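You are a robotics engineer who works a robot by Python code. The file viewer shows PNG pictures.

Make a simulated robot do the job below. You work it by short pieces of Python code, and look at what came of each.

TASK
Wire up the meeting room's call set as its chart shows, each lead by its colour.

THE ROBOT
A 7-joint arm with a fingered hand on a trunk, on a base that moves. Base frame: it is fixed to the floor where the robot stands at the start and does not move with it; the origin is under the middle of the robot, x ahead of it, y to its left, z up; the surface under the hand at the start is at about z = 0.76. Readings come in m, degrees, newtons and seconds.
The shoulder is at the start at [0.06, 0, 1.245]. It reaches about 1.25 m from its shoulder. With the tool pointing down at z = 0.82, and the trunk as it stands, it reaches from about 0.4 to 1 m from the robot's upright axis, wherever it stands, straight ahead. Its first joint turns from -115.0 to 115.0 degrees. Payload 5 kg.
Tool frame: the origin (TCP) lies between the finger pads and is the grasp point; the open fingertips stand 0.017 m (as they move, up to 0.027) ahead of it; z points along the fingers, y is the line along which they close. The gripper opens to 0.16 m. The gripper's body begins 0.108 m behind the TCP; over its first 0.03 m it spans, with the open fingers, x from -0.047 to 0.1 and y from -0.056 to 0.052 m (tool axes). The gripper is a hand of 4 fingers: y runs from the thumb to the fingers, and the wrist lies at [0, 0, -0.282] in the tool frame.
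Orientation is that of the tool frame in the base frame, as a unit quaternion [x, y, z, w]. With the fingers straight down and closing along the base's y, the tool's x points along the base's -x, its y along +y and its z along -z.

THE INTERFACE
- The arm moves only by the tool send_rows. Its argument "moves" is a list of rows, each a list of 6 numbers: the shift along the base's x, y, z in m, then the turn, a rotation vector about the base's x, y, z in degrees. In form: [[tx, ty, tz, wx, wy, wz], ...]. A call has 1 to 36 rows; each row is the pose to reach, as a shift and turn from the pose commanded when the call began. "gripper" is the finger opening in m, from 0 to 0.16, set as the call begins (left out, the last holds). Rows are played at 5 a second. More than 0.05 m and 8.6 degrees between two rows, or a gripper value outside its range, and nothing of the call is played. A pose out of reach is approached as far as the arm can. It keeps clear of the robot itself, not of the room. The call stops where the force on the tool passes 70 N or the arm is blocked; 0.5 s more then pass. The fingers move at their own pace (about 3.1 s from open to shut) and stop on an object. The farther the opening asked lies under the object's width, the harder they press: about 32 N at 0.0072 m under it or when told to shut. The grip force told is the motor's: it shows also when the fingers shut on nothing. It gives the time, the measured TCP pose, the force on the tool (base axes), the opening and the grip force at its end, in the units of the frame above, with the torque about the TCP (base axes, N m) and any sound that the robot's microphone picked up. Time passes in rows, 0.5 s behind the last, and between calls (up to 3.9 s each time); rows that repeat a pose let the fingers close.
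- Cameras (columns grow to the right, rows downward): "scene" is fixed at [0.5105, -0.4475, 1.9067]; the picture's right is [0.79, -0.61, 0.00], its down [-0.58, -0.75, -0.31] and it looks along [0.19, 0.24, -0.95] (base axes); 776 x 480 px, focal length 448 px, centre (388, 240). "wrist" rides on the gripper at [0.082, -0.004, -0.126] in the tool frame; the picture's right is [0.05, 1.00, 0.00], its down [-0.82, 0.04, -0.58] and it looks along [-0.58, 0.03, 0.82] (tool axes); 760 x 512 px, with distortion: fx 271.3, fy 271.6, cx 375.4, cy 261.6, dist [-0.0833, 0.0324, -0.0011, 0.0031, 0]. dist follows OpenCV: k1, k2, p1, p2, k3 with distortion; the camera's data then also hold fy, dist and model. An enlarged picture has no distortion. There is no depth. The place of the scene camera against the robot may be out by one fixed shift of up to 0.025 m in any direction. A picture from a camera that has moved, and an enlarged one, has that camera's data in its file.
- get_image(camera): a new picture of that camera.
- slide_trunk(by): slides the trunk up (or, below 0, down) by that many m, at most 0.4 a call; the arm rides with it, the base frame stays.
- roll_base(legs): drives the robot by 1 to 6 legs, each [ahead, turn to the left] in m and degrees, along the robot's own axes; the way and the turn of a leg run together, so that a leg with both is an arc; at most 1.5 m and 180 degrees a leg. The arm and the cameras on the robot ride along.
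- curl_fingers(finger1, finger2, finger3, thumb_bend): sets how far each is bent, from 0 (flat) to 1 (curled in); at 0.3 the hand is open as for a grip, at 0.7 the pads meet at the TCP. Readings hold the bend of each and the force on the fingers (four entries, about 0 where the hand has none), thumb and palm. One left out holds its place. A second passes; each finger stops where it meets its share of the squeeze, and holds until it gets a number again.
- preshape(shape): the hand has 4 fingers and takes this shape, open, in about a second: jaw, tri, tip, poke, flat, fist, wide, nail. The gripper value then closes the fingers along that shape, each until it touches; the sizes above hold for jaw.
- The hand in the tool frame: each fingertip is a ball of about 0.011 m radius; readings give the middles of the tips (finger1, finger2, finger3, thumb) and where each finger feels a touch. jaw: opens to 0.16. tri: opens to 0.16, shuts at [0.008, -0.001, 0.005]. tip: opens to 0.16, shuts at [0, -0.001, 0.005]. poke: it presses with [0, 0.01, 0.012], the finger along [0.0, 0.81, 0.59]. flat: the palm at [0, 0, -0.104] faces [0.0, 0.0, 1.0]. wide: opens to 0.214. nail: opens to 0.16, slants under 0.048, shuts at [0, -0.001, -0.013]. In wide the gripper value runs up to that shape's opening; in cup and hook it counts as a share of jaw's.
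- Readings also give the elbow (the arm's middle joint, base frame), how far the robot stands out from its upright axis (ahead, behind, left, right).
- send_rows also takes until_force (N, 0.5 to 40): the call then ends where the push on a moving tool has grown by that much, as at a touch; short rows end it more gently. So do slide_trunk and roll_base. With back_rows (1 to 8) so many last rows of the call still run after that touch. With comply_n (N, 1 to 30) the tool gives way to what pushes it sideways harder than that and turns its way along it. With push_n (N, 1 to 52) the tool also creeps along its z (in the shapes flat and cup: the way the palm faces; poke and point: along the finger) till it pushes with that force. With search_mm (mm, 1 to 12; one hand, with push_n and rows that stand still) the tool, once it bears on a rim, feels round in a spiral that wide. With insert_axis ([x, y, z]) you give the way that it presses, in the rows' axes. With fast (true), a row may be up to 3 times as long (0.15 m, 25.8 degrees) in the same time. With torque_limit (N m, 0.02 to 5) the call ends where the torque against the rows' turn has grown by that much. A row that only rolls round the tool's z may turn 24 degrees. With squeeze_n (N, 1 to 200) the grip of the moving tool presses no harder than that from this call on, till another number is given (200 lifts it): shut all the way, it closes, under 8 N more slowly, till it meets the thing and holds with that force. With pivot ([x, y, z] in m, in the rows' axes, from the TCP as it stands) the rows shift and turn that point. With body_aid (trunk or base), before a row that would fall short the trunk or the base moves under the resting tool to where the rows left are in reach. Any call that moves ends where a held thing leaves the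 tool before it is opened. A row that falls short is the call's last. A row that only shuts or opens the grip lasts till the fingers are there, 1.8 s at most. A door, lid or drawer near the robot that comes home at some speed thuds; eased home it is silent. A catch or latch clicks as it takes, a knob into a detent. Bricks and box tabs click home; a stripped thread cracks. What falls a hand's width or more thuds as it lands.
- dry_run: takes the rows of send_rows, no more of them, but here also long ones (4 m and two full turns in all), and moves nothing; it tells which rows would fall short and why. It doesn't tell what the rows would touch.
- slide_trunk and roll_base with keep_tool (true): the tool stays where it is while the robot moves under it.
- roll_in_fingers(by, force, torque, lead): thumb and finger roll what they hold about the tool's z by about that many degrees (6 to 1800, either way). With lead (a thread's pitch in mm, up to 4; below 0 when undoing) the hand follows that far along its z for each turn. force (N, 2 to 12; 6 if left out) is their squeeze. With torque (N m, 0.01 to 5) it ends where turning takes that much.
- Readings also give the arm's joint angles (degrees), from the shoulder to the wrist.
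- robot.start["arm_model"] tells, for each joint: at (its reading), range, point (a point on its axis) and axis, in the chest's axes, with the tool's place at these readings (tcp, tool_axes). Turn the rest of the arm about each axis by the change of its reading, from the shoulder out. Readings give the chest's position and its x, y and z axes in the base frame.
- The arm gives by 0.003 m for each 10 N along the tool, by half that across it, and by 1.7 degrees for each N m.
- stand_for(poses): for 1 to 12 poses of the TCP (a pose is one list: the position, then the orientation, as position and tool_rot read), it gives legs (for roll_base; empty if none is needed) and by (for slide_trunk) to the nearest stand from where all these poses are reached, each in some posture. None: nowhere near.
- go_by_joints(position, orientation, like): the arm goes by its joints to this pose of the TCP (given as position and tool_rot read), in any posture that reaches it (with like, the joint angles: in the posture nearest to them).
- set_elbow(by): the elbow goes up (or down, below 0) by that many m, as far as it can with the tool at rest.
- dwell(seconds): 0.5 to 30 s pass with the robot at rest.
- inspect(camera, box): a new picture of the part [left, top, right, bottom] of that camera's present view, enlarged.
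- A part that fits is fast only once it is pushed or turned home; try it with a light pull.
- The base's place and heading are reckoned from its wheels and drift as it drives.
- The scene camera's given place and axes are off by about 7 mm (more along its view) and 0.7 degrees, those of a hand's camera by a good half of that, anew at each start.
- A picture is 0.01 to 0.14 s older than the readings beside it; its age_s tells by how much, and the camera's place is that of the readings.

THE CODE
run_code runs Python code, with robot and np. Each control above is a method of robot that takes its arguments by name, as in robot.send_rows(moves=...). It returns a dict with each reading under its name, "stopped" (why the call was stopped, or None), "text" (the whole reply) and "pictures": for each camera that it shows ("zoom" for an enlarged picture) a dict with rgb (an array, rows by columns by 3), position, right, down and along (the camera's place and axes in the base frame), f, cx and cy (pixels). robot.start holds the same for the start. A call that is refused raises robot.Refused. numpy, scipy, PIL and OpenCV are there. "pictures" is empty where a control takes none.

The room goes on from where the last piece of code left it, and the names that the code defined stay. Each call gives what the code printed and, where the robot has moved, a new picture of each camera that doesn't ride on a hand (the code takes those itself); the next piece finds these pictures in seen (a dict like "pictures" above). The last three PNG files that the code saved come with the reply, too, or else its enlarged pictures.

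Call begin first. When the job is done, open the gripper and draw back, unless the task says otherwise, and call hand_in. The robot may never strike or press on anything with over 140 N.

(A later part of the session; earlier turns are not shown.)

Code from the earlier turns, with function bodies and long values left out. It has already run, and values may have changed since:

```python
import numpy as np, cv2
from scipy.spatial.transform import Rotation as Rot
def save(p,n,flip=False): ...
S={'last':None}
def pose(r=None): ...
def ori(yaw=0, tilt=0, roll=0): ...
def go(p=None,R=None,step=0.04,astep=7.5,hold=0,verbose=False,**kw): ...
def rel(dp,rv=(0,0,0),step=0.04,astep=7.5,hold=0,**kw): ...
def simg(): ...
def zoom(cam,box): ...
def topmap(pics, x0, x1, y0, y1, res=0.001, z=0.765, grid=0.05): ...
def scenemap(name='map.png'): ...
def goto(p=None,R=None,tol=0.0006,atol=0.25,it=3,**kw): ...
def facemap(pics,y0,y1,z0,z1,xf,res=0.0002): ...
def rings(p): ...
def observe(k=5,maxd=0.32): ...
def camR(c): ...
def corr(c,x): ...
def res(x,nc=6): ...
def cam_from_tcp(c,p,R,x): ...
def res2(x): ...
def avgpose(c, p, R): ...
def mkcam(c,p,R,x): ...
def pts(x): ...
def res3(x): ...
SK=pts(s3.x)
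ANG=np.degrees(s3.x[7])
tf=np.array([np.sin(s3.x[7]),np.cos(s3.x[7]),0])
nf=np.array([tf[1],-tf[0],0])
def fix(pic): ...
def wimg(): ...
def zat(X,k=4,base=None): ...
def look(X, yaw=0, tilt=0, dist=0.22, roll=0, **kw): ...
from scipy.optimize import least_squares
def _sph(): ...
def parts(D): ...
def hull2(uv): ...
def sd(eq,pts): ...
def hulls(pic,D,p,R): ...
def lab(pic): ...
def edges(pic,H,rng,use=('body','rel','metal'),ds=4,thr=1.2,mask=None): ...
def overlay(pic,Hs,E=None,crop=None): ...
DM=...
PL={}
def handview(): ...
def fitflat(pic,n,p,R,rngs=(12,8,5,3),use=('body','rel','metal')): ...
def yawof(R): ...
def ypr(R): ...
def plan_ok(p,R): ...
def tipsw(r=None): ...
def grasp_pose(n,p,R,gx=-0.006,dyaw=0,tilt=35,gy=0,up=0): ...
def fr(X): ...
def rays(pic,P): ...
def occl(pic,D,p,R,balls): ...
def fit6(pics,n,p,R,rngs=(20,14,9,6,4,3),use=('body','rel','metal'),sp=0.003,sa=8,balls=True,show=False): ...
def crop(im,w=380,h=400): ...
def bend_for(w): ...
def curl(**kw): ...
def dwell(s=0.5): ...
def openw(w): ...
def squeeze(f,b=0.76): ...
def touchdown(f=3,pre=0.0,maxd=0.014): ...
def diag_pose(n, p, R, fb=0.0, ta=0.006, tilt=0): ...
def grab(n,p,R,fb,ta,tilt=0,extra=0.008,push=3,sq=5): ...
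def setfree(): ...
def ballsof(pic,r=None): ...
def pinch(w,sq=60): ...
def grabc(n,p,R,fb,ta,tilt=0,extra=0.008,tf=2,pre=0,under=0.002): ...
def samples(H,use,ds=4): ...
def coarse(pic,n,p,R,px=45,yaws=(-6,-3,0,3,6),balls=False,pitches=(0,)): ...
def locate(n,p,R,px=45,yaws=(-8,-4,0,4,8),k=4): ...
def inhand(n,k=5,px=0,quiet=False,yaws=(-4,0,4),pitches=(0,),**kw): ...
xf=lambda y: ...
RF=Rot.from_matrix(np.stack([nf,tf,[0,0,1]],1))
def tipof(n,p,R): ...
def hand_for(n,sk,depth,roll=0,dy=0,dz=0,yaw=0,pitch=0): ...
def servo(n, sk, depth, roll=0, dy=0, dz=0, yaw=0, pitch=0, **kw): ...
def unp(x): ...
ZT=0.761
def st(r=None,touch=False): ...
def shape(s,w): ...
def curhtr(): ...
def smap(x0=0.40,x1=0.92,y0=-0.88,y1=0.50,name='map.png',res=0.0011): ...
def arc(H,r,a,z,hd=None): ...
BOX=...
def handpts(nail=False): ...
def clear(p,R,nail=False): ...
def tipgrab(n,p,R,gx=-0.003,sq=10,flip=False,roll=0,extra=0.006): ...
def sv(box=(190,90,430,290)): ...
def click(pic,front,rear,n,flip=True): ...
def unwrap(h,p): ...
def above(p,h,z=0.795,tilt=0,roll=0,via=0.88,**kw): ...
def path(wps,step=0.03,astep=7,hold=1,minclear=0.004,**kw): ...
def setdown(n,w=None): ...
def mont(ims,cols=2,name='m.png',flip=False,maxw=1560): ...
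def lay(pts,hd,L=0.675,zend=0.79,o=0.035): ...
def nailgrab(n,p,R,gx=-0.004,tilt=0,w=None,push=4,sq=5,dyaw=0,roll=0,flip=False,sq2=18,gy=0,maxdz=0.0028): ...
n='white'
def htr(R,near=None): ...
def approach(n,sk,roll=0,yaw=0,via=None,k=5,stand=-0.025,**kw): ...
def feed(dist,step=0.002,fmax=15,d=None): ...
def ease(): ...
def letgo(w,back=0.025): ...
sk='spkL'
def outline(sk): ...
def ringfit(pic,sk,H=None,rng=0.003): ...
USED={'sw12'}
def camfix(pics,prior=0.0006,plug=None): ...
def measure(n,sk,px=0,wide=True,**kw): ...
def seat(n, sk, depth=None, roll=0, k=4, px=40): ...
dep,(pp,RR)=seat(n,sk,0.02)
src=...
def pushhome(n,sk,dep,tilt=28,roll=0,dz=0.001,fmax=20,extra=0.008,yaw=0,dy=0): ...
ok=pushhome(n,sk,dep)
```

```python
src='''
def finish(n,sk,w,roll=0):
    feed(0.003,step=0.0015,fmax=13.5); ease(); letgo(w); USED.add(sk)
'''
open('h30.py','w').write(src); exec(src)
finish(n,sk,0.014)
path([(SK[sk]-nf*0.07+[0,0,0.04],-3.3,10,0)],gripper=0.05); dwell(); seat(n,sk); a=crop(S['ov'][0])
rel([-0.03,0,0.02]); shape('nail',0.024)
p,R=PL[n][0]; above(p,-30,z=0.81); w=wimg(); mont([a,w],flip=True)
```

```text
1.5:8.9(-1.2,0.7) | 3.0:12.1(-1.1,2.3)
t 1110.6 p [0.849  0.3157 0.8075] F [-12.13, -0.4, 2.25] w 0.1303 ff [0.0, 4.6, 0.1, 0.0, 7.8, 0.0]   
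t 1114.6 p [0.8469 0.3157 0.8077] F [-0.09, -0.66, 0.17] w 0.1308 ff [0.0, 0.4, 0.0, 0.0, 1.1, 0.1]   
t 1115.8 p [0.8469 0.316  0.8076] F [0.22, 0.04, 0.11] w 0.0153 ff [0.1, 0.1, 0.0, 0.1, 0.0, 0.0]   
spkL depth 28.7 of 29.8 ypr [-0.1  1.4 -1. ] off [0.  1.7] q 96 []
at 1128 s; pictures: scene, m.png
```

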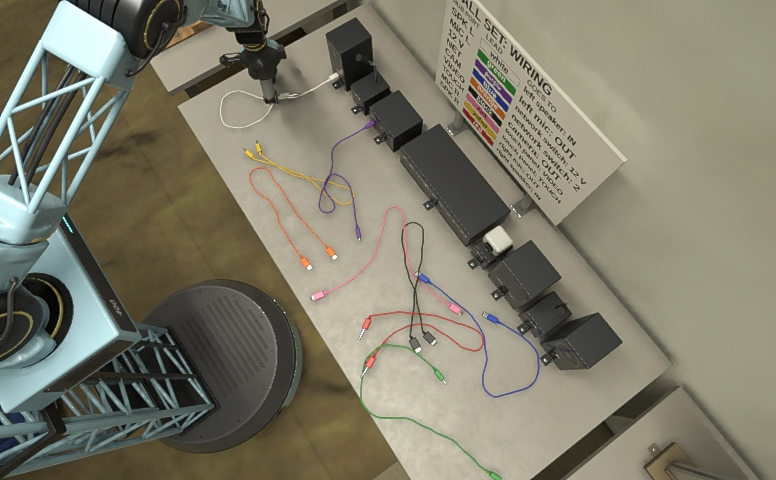

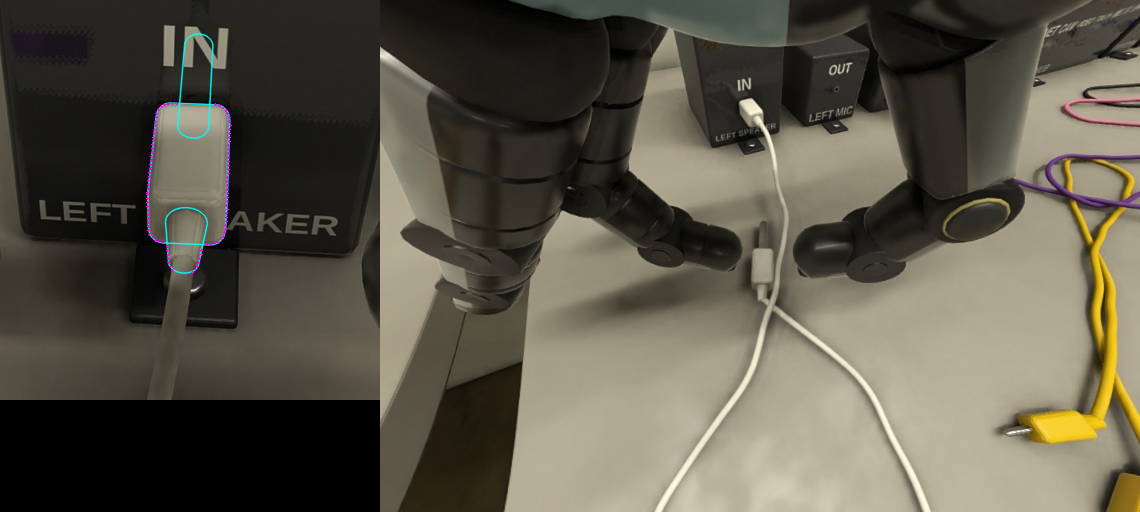

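```python
import time
import ast
defs={}
for i in range(1,31):
    src=open(f'h{i}.py').read()
    t=ast.parse(src)
    for nd in t.body:
        if isinstance(nd,ast.FunctionDef):
            defs[nd.name]=(i,ast.get_source_segment(src,nd))
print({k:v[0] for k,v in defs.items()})
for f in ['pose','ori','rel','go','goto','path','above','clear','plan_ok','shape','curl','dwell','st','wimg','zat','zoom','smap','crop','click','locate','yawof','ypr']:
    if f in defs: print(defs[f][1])
```

```text
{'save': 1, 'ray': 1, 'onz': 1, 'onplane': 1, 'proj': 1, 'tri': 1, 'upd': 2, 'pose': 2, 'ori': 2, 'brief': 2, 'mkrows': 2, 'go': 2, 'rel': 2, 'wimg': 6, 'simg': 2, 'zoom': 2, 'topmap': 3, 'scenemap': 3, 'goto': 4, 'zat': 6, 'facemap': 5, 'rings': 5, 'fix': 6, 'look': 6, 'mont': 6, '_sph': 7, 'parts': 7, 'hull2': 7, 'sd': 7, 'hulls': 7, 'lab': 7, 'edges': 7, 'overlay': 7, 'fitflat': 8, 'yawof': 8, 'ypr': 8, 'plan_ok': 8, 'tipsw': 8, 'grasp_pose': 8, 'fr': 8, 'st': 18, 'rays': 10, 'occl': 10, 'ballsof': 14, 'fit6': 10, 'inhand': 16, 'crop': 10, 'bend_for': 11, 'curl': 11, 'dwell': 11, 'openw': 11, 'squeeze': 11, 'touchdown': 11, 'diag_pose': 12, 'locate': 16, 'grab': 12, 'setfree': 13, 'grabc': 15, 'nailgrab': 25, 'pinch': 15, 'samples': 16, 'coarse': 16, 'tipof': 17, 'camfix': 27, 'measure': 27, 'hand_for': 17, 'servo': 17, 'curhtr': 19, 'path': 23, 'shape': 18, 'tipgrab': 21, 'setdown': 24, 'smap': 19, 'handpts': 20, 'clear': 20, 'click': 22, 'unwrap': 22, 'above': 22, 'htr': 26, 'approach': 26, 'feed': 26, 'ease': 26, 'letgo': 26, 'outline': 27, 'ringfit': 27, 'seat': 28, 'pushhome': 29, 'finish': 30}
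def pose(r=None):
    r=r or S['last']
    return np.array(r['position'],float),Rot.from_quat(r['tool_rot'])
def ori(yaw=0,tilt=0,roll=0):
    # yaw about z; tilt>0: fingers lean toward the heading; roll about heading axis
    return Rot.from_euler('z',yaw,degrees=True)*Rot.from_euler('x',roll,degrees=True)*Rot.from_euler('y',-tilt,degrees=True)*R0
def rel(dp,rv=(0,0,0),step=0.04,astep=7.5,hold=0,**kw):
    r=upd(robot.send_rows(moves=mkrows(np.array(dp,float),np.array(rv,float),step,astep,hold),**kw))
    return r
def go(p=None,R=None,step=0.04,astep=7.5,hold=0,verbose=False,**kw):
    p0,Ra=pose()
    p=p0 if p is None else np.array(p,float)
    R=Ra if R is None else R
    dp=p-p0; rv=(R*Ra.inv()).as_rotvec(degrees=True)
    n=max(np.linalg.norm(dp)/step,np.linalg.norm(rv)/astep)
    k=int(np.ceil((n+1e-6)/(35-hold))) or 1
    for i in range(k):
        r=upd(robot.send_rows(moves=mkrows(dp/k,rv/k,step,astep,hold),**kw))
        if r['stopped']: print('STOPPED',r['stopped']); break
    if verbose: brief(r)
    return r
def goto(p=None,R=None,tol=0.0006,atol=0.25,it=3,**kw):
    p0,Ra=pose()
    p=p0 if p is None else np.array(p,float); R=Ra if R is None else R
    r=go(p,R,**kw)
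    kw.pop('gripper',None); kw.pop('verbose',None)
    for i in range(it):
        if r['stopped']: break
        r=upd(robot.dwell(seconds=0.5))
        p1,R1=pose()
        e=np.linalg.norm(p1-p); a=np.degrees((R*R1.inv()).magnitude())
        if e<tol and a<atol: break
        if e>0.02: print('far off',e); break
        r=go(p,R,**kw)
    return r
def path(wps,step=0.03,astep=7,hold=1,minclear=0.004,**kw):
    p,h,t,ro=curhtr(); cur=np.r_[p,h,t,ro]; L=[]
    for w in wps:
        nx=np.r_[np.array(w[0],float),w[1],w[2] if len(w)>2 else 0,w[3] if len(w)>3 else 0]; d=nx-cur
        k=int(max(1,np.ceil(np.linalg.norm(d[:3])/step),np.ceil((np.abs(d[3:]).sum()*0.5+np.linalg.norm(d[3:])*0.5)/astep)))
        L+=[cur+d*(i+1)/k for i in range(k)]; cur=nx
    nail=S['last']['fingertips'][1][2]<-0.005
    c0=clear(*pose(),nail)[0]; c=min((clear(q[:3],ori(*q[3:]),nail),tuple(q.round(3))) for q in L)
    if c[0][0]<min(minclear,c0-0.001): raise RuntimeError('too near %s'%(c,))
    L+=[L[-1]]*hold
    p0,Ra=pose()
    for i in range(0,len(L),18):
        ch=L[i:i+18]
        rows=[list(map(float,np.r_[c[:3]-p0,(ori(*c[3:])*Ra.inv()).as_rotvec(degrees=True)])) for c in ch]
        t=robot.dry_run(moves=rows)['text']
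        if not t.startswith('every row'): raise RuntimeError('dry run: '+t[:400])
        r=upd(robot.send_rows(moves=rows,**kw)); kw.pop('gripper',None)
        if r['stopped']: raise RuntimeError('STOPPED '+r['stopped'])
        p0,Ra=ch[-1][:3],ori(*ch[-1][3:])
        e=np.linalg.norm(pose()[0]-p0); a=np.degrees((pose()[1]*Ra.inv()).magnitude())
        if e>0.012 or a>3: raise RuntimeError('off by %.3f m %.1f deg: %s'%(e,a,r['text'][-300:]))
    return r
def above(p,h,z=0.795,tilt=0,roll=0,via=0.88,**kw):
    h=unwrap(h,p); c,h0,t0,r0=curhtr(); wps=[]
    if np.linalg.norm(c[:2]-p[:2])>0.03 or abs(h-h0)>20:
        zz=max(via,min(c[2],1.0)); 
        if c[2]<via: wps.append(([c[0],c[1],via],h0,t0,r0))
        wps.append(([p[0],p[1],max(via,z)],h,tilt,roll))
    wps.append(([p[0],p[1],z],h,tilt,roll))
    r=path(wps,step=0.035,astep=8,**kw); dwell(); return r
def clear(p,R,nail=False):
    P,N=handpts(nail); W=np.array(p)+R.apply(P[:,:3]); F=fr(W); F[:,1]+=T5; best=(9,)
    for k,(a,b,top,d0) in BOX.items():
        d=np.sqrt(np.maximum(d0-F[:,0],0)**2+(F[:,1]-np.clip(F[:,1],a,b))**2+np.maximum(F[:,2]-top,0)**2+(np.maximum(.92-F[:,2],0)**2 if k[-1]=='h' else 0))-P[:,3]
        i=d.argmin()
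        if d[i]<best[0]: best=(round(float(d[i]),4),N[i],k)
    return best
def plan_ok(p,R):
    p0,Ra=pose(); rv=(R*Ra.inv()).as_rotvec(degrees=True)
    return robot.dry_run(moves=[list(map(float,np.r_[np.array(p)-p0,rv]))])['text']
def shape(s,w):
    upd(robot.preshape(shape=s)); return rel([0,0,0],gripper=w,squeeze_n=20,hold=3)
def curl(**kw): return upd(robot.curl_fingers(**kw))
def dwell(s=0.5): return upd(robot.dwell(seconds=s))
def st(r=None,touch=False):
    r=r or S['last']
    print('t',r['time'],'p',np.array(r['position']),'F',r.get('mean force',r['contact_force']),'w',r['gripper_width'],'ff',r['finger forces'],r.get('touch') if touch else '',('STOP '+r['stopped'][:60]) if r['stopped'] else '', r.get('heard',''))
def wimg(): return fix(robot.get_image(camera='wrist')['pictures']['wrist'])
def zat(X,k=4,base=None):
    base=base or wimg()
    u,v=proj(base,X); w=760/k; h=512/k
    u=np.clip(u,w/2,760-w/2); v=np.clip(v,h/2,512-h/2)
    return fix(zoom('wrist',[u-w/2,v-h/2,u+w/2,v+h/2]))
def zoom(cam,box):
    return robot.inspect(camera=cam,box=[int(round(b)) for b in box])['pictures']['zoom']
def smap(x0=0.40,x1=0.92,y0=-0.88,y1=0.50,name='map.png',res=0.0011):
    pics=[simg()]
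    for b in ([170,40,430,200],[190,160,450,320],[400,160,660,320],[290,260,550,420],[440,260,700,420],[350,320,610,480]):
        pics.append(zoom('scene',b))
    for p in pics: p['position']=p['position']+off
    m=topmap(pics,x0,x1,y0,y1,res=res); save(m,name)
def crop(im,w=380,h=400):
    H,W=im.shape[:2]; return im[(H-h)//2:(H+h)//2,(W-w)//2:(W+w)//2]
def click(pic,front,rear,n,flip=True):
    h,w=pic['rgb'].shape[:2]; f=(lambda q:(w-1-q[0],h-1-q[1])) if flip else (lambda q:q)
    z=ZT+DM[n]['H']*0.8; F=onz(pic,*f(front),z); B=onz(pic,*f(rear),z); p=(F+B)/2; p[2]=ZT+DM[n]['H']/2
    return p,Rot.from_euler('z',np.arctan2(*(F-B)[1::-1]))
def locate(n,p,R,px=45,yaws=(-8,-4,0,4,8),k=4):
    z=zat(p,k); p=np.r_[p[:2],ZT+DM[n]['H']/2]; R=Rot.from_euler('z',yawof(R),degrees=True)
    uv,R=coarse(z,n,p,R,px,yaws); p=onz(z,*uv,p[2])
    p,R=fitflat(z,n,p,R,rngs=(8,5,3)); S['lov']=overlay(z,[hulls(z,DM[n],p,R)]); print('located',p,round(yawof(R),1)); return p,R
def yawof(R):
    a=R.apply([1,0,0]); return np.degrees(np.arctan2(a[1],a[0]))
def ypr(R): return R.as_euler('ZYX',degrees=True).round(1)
at 1128 s; pictures: none, as the robot has not moved
```

```python
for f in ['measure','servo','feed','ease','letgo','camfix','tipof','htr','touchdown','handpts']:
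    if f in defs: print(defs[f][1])
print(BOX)
smap(); w=wimg(); save(w['rgb'][::-1,::-1],'w.png')
```

```text
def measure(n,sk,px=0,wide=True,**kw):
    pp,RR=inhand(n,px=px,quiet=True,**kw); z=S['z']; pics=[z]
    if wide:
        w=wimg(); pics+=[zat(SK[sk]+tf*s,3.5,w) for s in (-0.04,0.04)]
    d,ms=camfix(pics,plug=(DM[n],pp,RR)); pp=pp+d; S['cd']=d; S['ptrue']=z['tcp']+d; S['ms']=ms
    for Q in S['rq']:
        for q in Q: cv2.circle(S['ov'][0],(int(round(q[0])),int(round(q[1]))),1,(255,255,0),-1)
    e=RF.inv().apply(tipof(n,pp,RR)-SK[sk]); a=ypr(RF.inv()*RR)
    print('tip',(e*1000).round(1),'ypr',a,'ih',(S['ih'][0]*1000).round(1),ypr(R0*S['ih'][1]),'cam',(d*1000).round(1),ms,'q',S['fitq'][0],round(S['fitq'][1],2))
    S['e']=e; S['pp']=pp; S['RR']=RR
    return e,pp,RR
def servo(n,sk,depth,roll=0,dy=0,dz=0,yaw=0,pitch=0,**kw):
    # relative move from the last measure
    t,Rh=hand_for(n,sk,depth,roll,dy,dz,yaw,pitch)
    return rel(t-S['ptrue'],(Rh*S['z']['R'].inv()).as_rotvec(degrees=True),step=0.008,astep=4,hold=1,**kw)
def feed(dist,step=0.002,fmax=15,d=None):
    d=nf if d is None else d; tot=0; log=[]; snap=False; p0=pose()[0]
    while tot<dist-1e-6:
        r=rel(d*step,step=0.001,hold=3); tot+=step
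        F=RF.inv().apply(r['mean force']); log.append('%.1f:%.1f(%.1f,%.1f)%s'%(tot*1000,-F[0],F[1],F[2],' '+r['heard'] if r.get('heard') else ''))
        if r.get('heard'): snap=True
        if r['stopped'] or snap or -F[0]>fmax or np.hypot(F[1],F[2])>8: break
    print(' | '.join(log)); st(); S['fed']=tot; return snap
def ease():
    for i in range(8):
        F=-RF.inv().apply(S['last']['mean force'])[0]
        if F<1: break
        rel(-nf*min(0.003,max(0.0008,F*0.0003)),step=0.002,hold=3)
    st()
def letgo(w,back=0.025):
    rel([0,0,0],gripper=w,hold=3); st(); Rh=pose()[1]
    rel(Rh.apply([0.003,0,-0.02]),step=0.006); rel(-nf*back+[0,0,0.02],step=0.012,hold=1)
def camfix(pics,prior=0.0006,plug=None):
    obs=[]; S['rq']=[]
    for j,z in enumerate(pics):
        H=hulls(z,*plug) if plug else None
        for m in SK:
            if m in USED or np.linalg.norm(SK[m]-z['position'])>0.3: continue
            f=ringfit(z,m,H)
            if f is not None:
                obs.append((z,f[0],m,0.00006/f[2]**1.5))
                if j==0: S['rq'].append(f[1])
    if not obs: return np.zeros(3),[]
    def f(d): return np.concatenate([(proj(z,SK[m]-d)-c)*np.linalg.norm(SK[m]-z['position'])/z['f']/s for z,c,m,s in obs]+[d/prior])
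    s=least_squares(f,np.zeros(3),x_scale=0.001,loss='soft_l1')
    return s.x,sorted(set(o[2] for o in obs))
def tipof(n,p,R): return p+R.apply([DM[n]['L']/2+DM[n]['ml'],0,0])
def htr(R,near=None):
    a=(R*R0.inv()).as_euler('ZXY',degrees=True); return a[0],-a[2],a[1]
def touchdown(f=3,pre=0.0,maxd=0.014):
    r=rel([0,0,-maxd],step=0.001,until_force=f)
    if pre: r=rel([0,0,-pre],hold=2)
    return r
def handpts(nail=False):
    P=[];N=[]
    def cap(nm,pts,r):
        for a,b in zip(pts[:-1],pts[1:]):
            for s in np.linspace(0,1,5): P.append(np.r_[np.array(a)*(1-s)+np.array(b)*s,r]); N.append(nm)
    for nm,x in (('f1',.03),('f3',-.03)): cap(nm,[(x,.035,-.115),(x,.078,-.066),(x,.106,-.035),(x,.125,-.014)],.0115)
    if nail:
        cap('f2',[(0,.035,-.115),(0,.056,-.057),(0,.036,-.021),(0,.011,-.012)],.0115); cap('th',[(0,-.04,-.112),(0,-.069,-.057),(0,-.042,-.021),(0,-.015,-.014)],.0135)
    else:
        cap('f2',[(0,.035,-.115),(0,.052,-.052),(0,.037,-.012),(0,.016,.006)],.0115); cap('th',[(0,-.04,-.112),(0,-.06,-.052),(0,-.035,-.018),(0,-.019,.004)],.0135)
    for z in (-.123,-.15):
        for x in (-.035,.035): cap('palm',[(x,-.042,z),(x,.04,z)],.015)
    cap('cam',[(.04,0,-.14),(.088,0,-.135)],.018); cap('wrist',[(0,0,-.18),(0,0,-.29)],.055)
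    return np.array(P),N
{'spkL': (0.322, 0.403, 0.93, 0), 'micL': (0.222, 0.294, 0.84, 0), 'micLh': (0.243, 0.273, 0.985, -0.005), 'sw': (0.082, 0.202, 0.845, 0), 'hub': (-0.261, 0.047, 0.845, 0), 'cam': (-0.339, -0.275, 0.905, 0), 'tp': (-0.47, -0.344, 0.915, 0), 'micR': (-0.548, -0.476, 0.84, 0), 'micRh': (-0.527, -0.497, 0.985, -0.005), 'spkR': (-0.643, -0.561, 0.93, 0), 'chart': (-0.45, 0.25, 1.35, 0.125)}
at 1128 s; pictures: map.png, w.png
```

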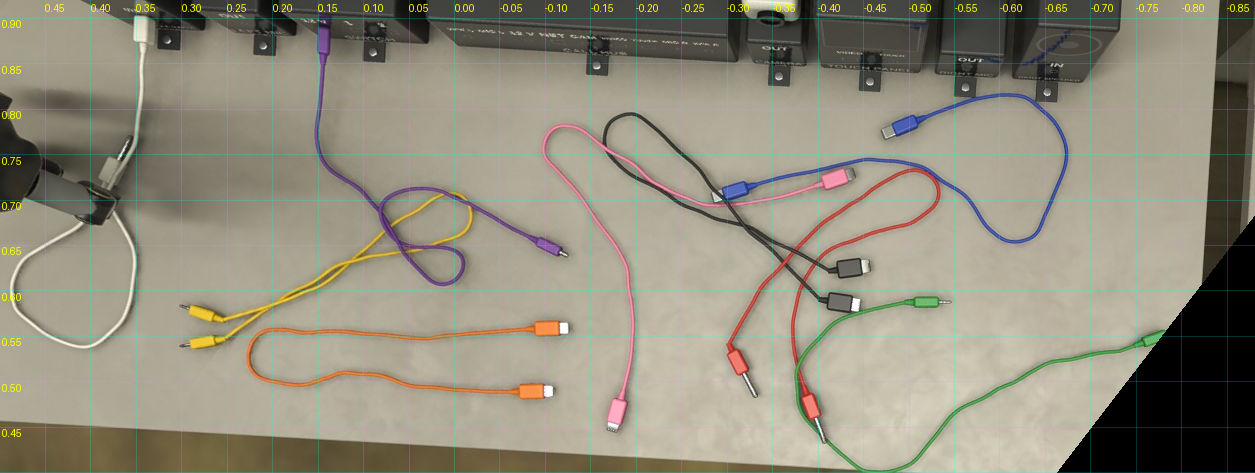

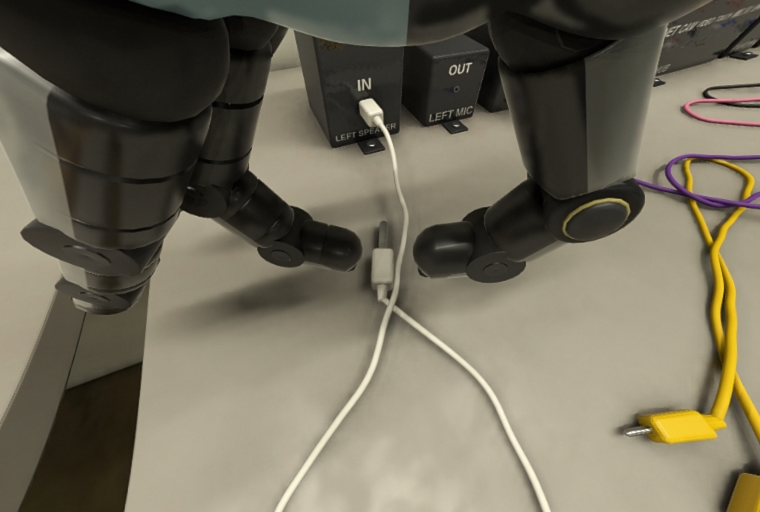

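```python
for f in ['pinch','setfree','topmap','unwrap','curhtr','fix','look']:
    print(defs[f][1])
import dis
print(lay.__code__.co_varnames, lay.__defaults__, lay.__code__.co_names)
z=zat(np.array([0.70,0.39,0.768]),3); 
m=topmap([w],0.55,0.90,0.22,0.56,res=0.0006); save(m,'map.png'); save(z['rgb'][::-1,::-1],'z.png')
```

```text
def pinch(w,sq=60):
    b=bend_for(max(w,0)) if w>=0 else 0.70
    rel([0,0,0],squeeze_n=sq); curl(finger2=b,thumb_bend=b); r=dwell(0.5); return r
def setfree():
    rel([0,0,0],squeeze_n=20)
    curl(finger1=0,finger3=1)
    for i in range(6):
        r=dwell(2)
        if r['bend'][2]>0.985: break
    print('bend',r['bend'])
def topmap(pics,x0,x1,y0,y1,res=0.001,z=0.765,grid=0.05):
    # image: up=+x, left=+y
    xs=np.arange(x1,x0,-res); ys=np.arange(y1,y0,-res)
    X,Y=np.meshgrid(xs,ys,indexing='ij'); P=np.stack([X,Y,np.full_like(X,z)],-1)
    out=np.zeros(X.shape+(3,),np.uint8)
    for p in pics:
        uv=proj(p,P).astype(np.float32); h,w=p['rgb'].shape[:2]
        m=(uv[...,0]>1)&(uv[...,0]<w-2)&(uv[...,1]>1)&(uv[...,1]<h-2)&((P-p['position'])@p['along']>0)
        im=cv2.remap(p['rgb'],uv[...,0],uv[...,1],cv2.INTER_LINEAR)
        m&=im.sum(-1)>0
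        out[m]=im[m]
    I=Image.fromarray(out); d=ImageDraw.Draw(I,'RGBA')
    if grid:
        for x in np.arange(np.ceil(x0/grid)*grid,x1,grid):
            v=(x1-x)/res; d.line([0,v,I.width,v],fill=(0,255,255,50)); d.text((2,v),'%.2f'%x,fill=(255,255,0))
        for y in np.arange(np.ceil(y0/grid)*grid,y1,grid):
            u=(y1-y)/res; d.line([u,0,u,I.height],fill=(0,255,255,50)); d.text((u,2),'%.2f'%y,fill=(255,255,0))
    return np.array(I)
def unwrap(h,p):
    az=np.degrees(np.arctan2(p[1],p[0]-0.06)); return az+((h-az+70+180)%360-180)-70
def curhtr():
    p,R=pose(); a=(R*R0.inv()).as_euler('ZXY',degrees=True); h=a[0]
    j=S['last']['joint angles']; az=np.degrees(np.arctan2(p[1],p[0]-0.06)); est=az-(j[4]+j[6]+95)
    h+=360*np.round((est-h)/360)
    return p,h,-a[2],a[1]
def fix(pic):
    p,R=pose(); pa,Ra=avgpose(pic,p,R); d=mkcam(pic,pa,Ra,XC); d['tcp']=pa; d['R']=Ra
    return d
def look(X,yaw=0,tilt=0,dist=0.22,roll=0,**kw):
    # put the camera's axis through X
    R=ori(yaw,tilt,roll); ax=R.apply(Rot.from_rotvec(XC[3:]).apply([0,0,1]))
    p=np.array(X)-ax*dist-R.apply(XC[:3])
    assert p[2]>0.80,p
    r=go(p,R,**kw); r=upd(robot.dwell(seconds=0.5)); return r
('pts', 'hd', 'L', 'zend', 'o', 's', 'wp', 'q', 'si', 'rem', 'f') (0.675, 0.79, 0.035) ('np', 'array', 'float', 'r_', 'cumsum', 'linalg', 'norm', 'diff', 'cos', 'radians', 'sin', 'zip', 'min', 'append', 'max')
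at 1128 s; pictures: map.png, z.png
```

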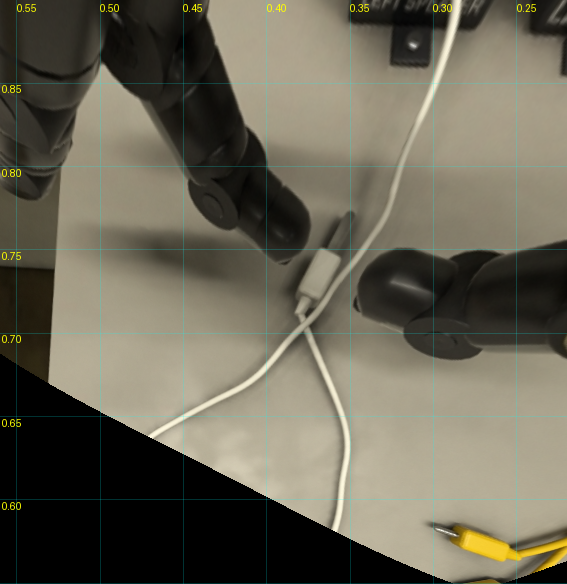

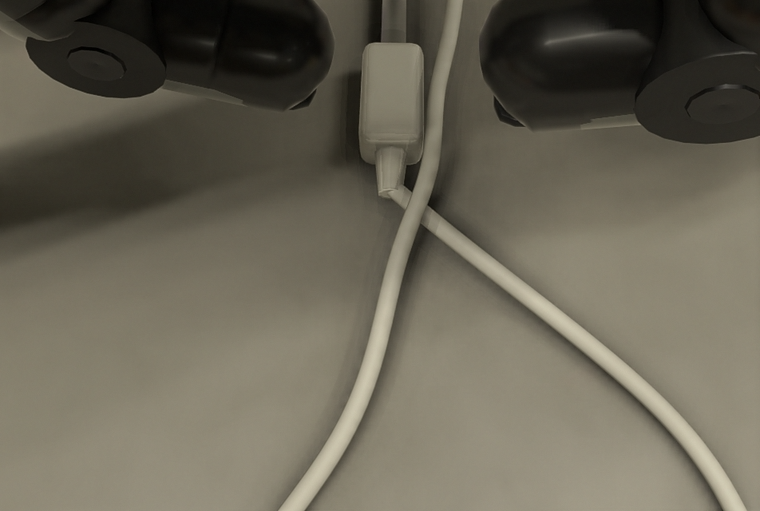

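```python
def cordgrab(p,h,w=0.016,sq=5,push=4,sq2=8):
    Rh=ori(h,0,0); t=np.r_[p[:2],0]-Rh.apply([0,-0.001,-0.0125]); t[2]=ZT+0.0105-0.0125
    c=clear(t,Rh,True); assert c[0]>0.002,c
    goto(t+[0,0,0.015],Rh,it=1,gripper=float(w),step=0.015,hold=1)
    r=touchdown(2.5,maxd=0.022); st(touch=True); S['tz']=pose()[0][2]-t[2]; print('touch dz',round(S['tz'],4))
    if S['tz']>0.0028:
        rel([0,0,0.02],step=0.01); raise RuntimeError('touched early')
    r=rel([0,0,0],gripper=0.0,squeeze_n=sq,push_n=push,hold=6); st(touch=True)
    r=rel([0,0,0.012],step=0.004)
    if sq2: r=rel([0,0,0],gripper=0.0,squeeze_n=sq2,hold=2)
    st(touch=True)
P=np.array([0.664,0.425,0.764])
above(P,-58,z=0.795); w=wimg()
m=topmap([w],0.58,0.80,0.30,0.52,res=0.0005,z=0.764); save(m,'map.png')
print(pose())
```

```text
(array([0.6662, 0.4277, 0.7939]), Rotation.from_matrix(array([[-0.5314,  0.8471,  0.0053],
                            [ 0.8471,  0.5314, -0.0029],
                            [-0.0053,  0.0029, -1.    ]])))
at 1131 s; pictures: scene, map.png
```

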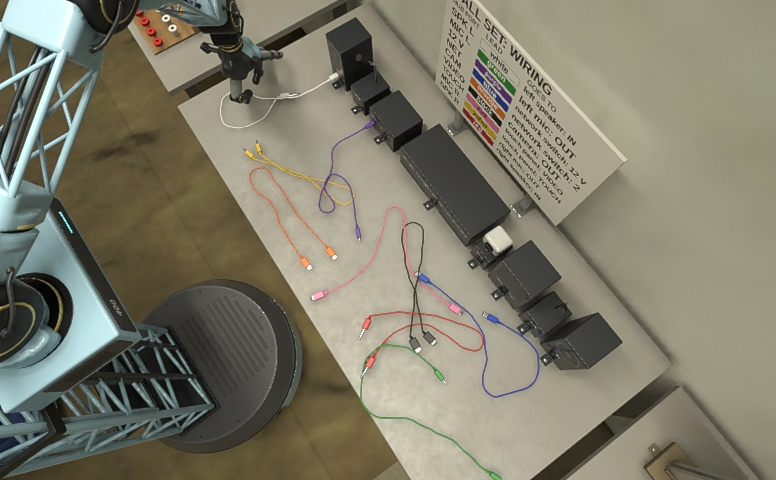

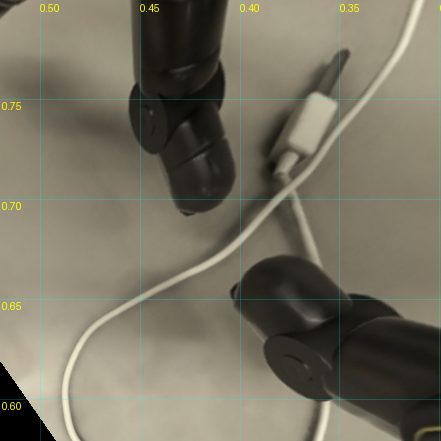

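```python
cordgrab(np.array([0.660,0.4335]),-62)
rel([0,0,0.04],step=0.01,hold=1); st(touch=True)
w=wimg(); save(w['rgb'][::-1,::-1],'w.png')
```

```text
t 1136.8 p [0.6599 0.4334 0.7589] F [-0.2, 0.2, 1.4] w 0.0158 ff [0.0, 0.1, 0.0, 0.0, 0.9, 0.0] [None, None, None, [0.0, -0.0214, -0.0009]] STOP stopped in row 17: the force on the tool changed by as much  
touch dz -0.0001
t 1139.3 p [0.6621 0.4364 0.7601] F [1.19, 0.47, 5.09] w 0.0 ff [3.1, 0.0, 3.4, 0.1, 0.0, 0.0] [[0.0297, 0.1119, 0.0026], None, [-0.03, 0.1127, 0.0028], None]  
t 1141.2 p [0.6604 0.4348 0.7717] F [1.01, 0.31, 1.74] w 0.0 ff [1.2, 0.0, 1.6, 0.0, 0.0, 0.1] [[0.0302, 0.098, 0.0118], None, [-0.0293, 0.0973, 0.0119], None]  
t 1142.4 p [0.6608 0.4338 0.8097] F [0.9, -0.2, -0.4] w 0.0 ff [0.0, 0.0, 0.0, 0.0, 0.0, 0.0] None
at 1142 s; pictures: scene, w.png
```

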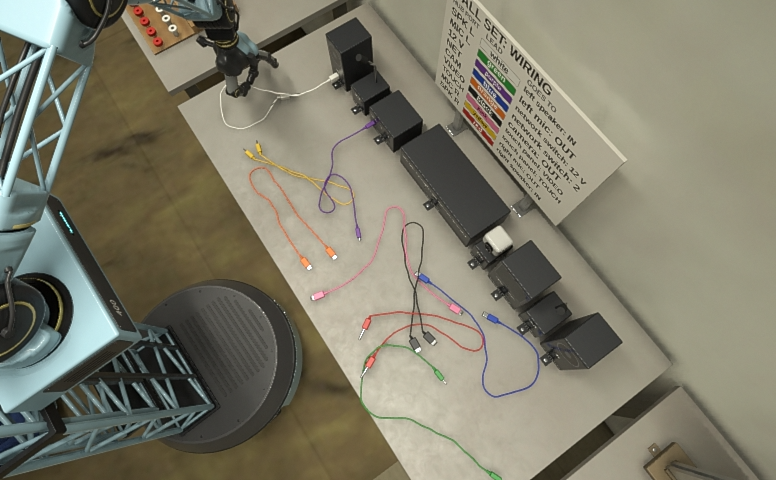

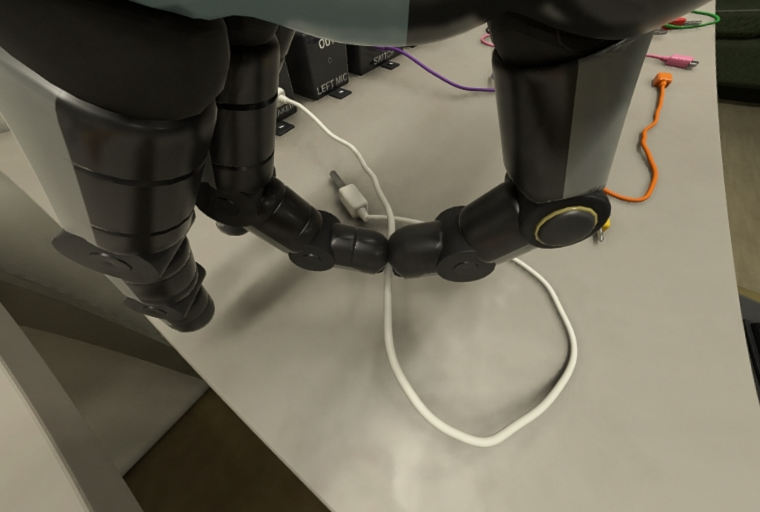

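```python
curl(finger1=0,finger3=0); st(touch=True)
w=wimg(); z=zat(w['tcp']+w['R'].apply([0,0,-0.005]),4,w)
s=zoom('scene',[200,50,330,140])
mont([z['rgb'][::-1,::-1],s['rgb']],flip=False)
```

```text
t 1143.7 p [0.6606 0.4336 0.8096] F [0.03, 0.13, 0.18] w 0.1138 ff [0.0, 0.0, 0.0, 0.0, 0.0, 0.0] None
at 1144 s; pictures: scene, m.png
```

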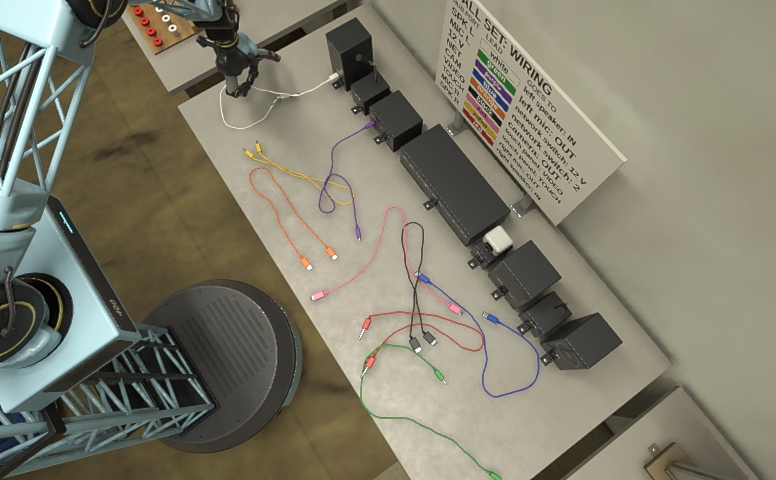

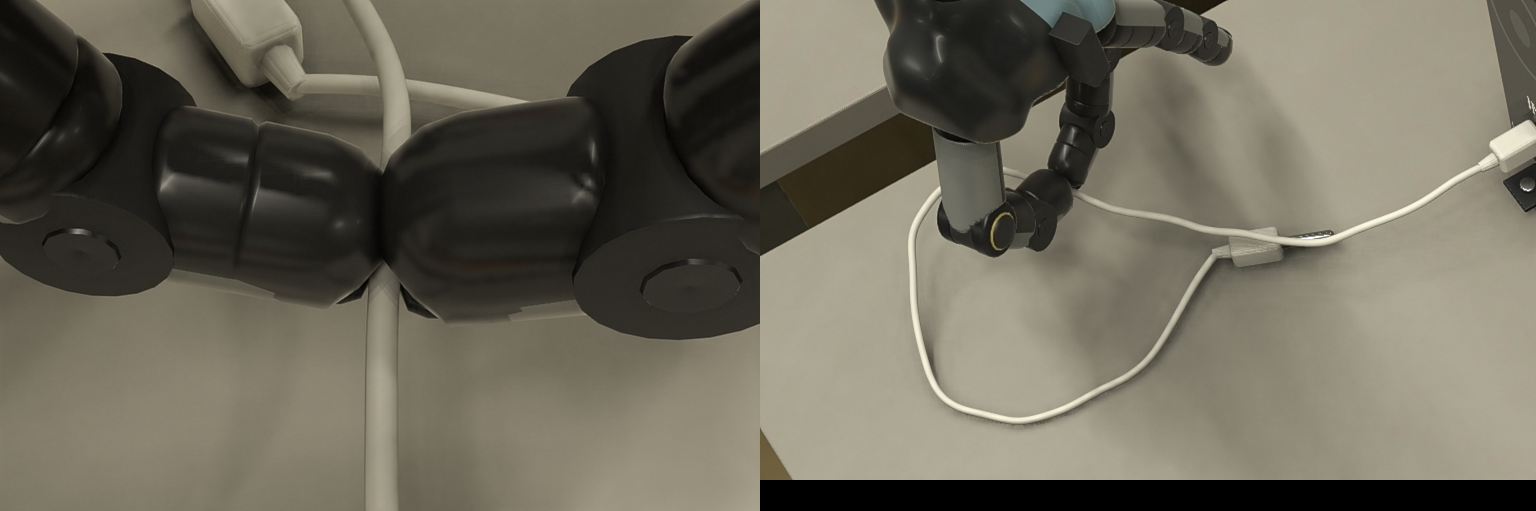

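```python
path([([0.675,0.445,0.835],-60),([0.735,0.485,0.83],-60)],step=0.01,astep=4); dwell(); st(touch=True)
w=wimg(); s=zoom('scene',[200,30,350,140])
mont([w['rgb'][::-1,::-1],s['rgb']],flip=False)
```

```text
t 1147.3 p [0.7336 0.4863 0.8309] F [0.21, -0.22, -0.26] w 0.1263 ff [0.0, 0.0, 0.1, 0.1, 0.0, 0.1] None
at 1147 s; pictures: scene, m.png
```

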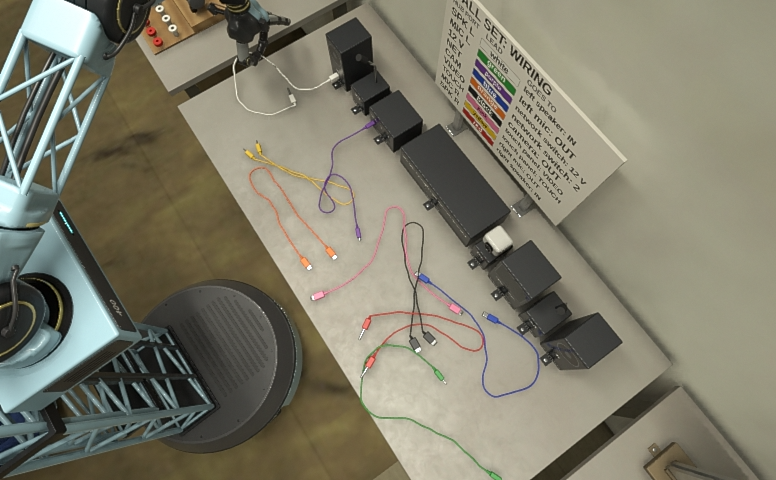

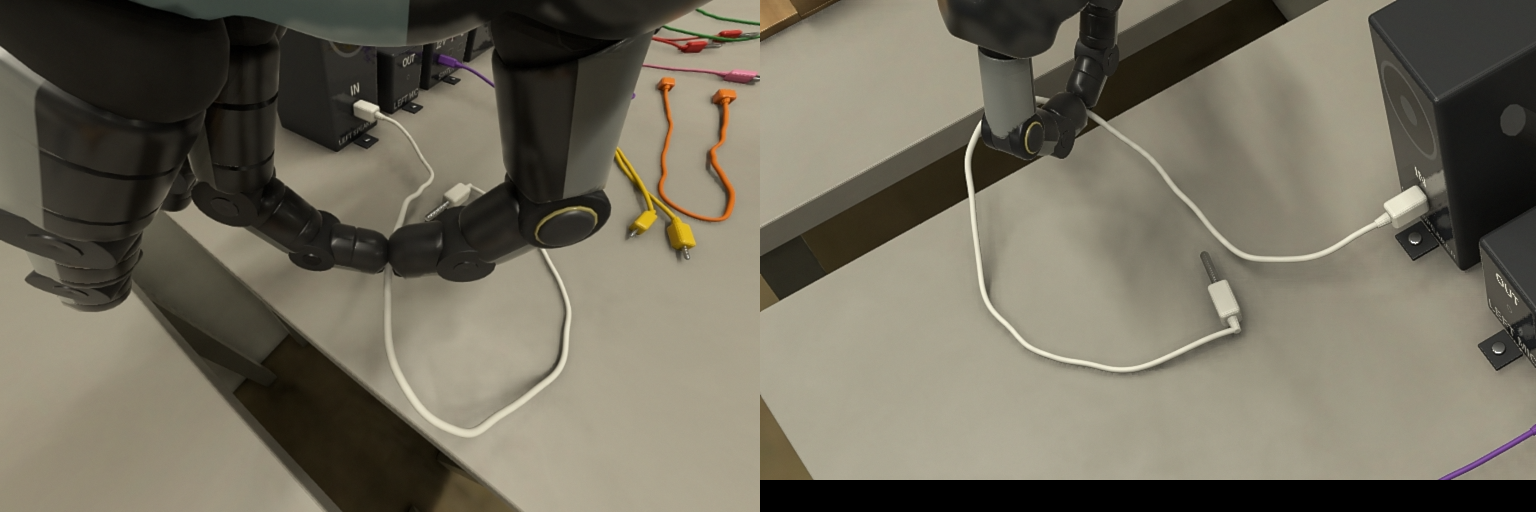

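```python
path([([0.765,0.492,0.81],-70),([0.77,0.492,0.766],-70)],step=0.01,astep=4); dwell(); st(touch=True)
rel([0,0,0],gripper=0.024,squeeze_n=20,hold=3); rel([0,0,0.05],step=0.01,hold=1)
above(np.array([0.735,0.345]),60,z=0.82,via=0.86); w=wimg()
m=topmap([w],0.60,0.90,0.20,0.52,res=0.0006,z=0.768); save(m,'map.png'); save(w['rgb'][::-1,::-1],'w.png')
```

```text
t 1149.9 p [0.7714 0.4924 0.7655] F [0.08, -0.01, -0.05] w 0.1263 ff [0.0, 0.1, 0.0, 0.0, 0.0, 0.1] None
at 1159 s; pictures: scene, map.png, w.png
```

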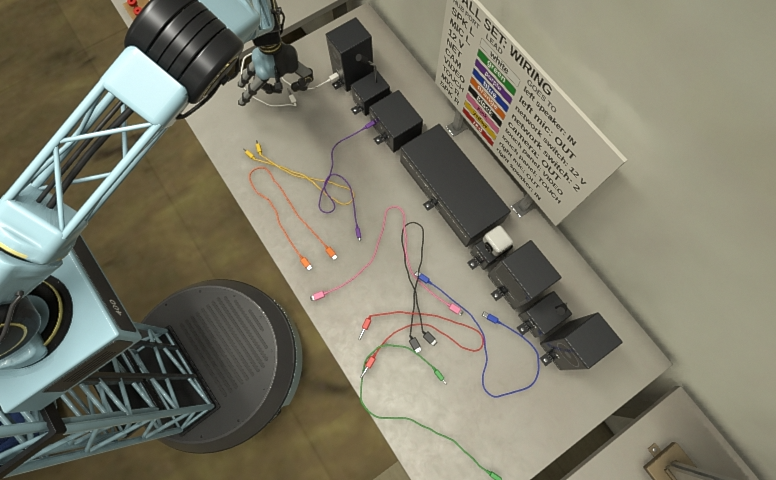

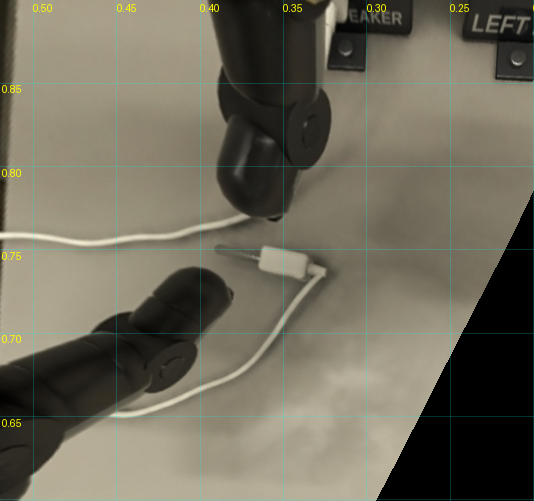

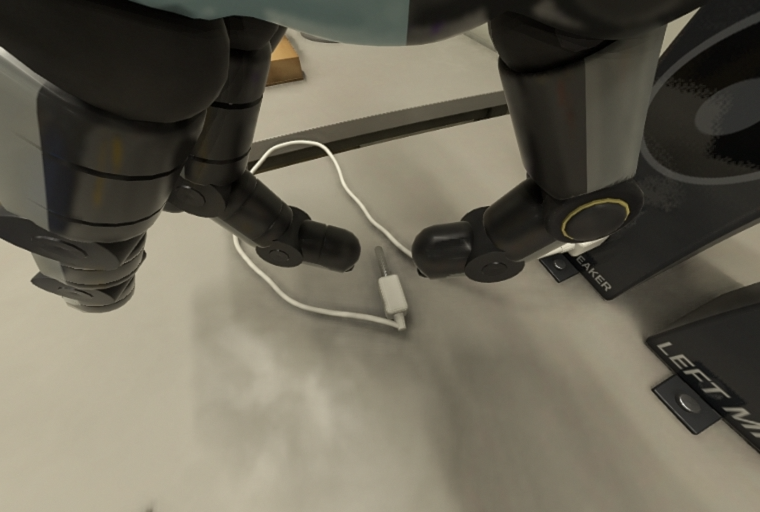

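```python
n='white'
p,R=np.array([0.742,0.3495,0.768]),Rot.from_euler('z',77,degrees=True)
above(p,77,z=0.80); p,R=locate(n,p,R)
lov=S['lov']; w=wimg()
m=topmap([w],0.62,0.86,0.24,0.48,res=0.0005,z=0.764)
mont([crop(lov,500,480)[::-1,::-1],m],flip=False)
```

```text
located [0.7418 0.3477 0.7684] 77.7
at 1160 s; pictures: scene, m.png
```

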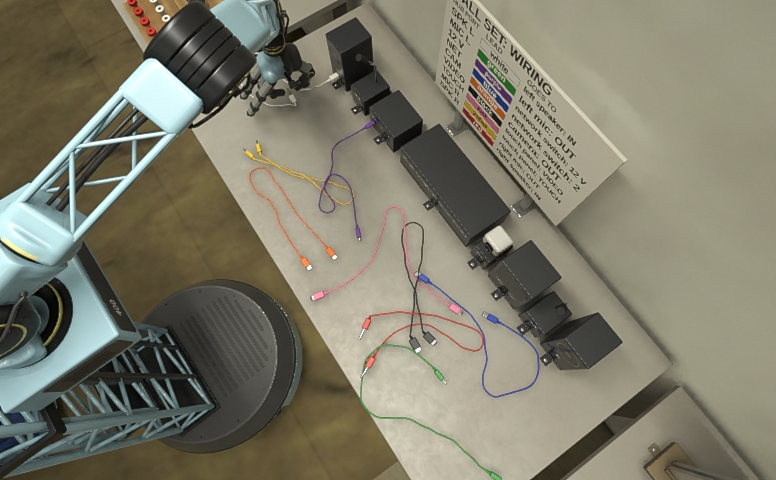

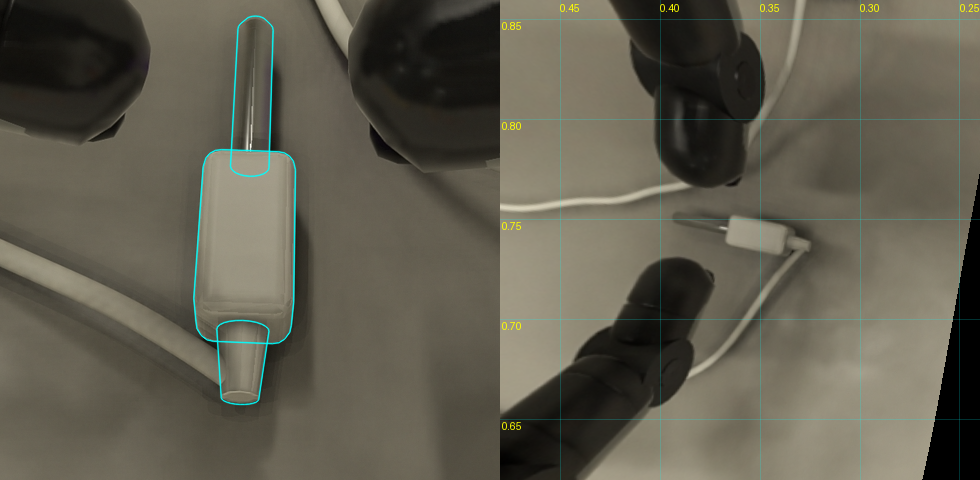

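```python
above(np.array([0.692,0.360]),-32,z=0.795,via=0.83); w=wimg()
m=topmap([w],0.62,0.80,0.28,0.46,res=0.0004,z=0.764); save(m,'map.png')
```

```text
at 1165 s; pictures: scene, map.png
```

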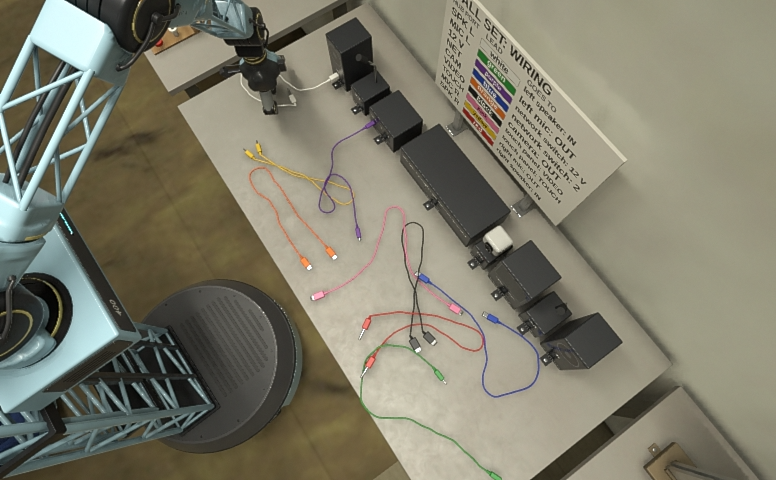

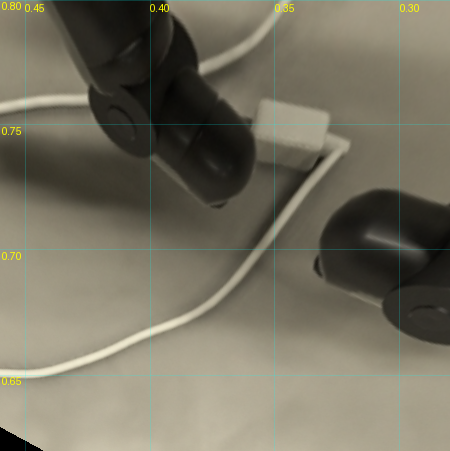

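```python
cordgrab(np.array([0.6895,0.3645]),-36); curl(finger1=0,finger3=0)
path([([0.66,0.37,0.772],-25),([0.575,0.385,0.770],-8)],step=0.008,astep=3); dwell(); st(touch=True)
w=wimg(); save(w['rgb'][::-1,::-1],'w.png')
```

```text
t 1170.6 p [0.6888 0.3627 0.7593] F [0.3, 0.2, 0.8] w 0.0148 ff [0.0, 0.4, 0.0, 0.0, 0.5, 0.0] [None, [0.0006, 0.0173, -0.0002], None, [0.0007, -0.02, -0.0011]] STOP stopped in row 17: the force on the tool changed by as much  
touch dz 0.0003
t 1173.1 p [0.6908 0.3651 0.7601] F [0.92, 1.01, 5.45] w 0.0 ff [2.9, 0.1, 2.7, 0.0, 0.1, 0.0] [[0.0294, 0.1139, 0.0023], None, [-0.0301, 0.1139, 0.0018], None]  
t 1175.1 p [0.6886 0.3638 0.771 ] F [0.99, 1.28, 2.54] w 0.0 ff [1.6, 0.0, 2.4, 0.0, 0.1, 0.0] [[0.03, 0.0981, 0.0122], None, [-0.0301, 0.099, 0.0123], None]  
t 1180.6 p [0.575  0.3852 0.7696] F [0.17, -0.02, 0.27] w 0.1257 ff [0.1, 0.1, 0.0, 0.0, 0.1, 0.0] None
at 1181 s; pictures: scene, w.png
```

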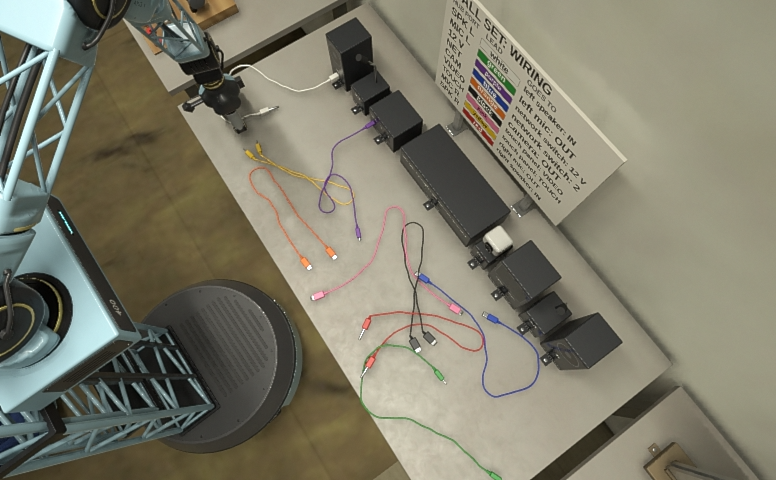

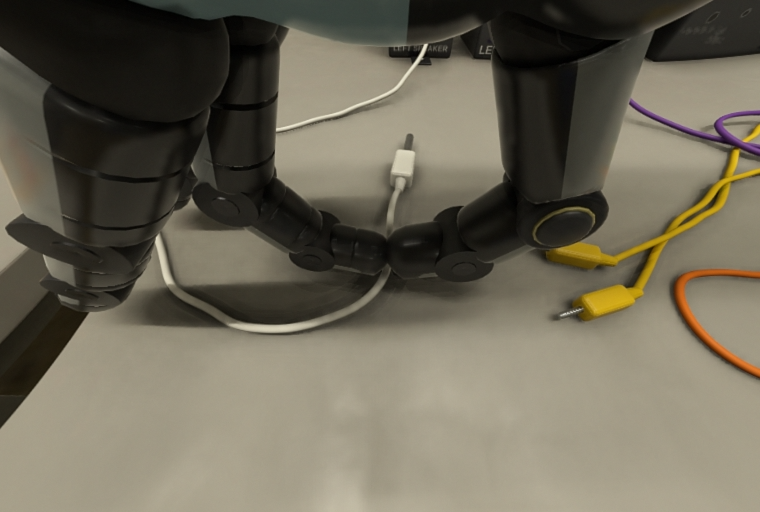

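```python
p,R=click(w,(404,150),(400,178),n); print(p,yawof(R))
rel([0,0,-0.005],step=0.003); rel([0,0,0],gripper=0.024,squeeze_n=20,hold=3); rel([0,0,0.035],step=0.01,hold=1)
above(p,yawof(R),z=0.80,via=0.81); p,R=locate(n,p,R,px=60,yaws=(-16,-8,0,8,16))
mont([crop(S['lov'],500,480)],flip=True)
```

```text
[0.656  0.3661 0.7684] -12.48320049465946
located [0.6639 0.3567 0.7684] -29.2
at 1187 s; pictures: scene, m.png
```

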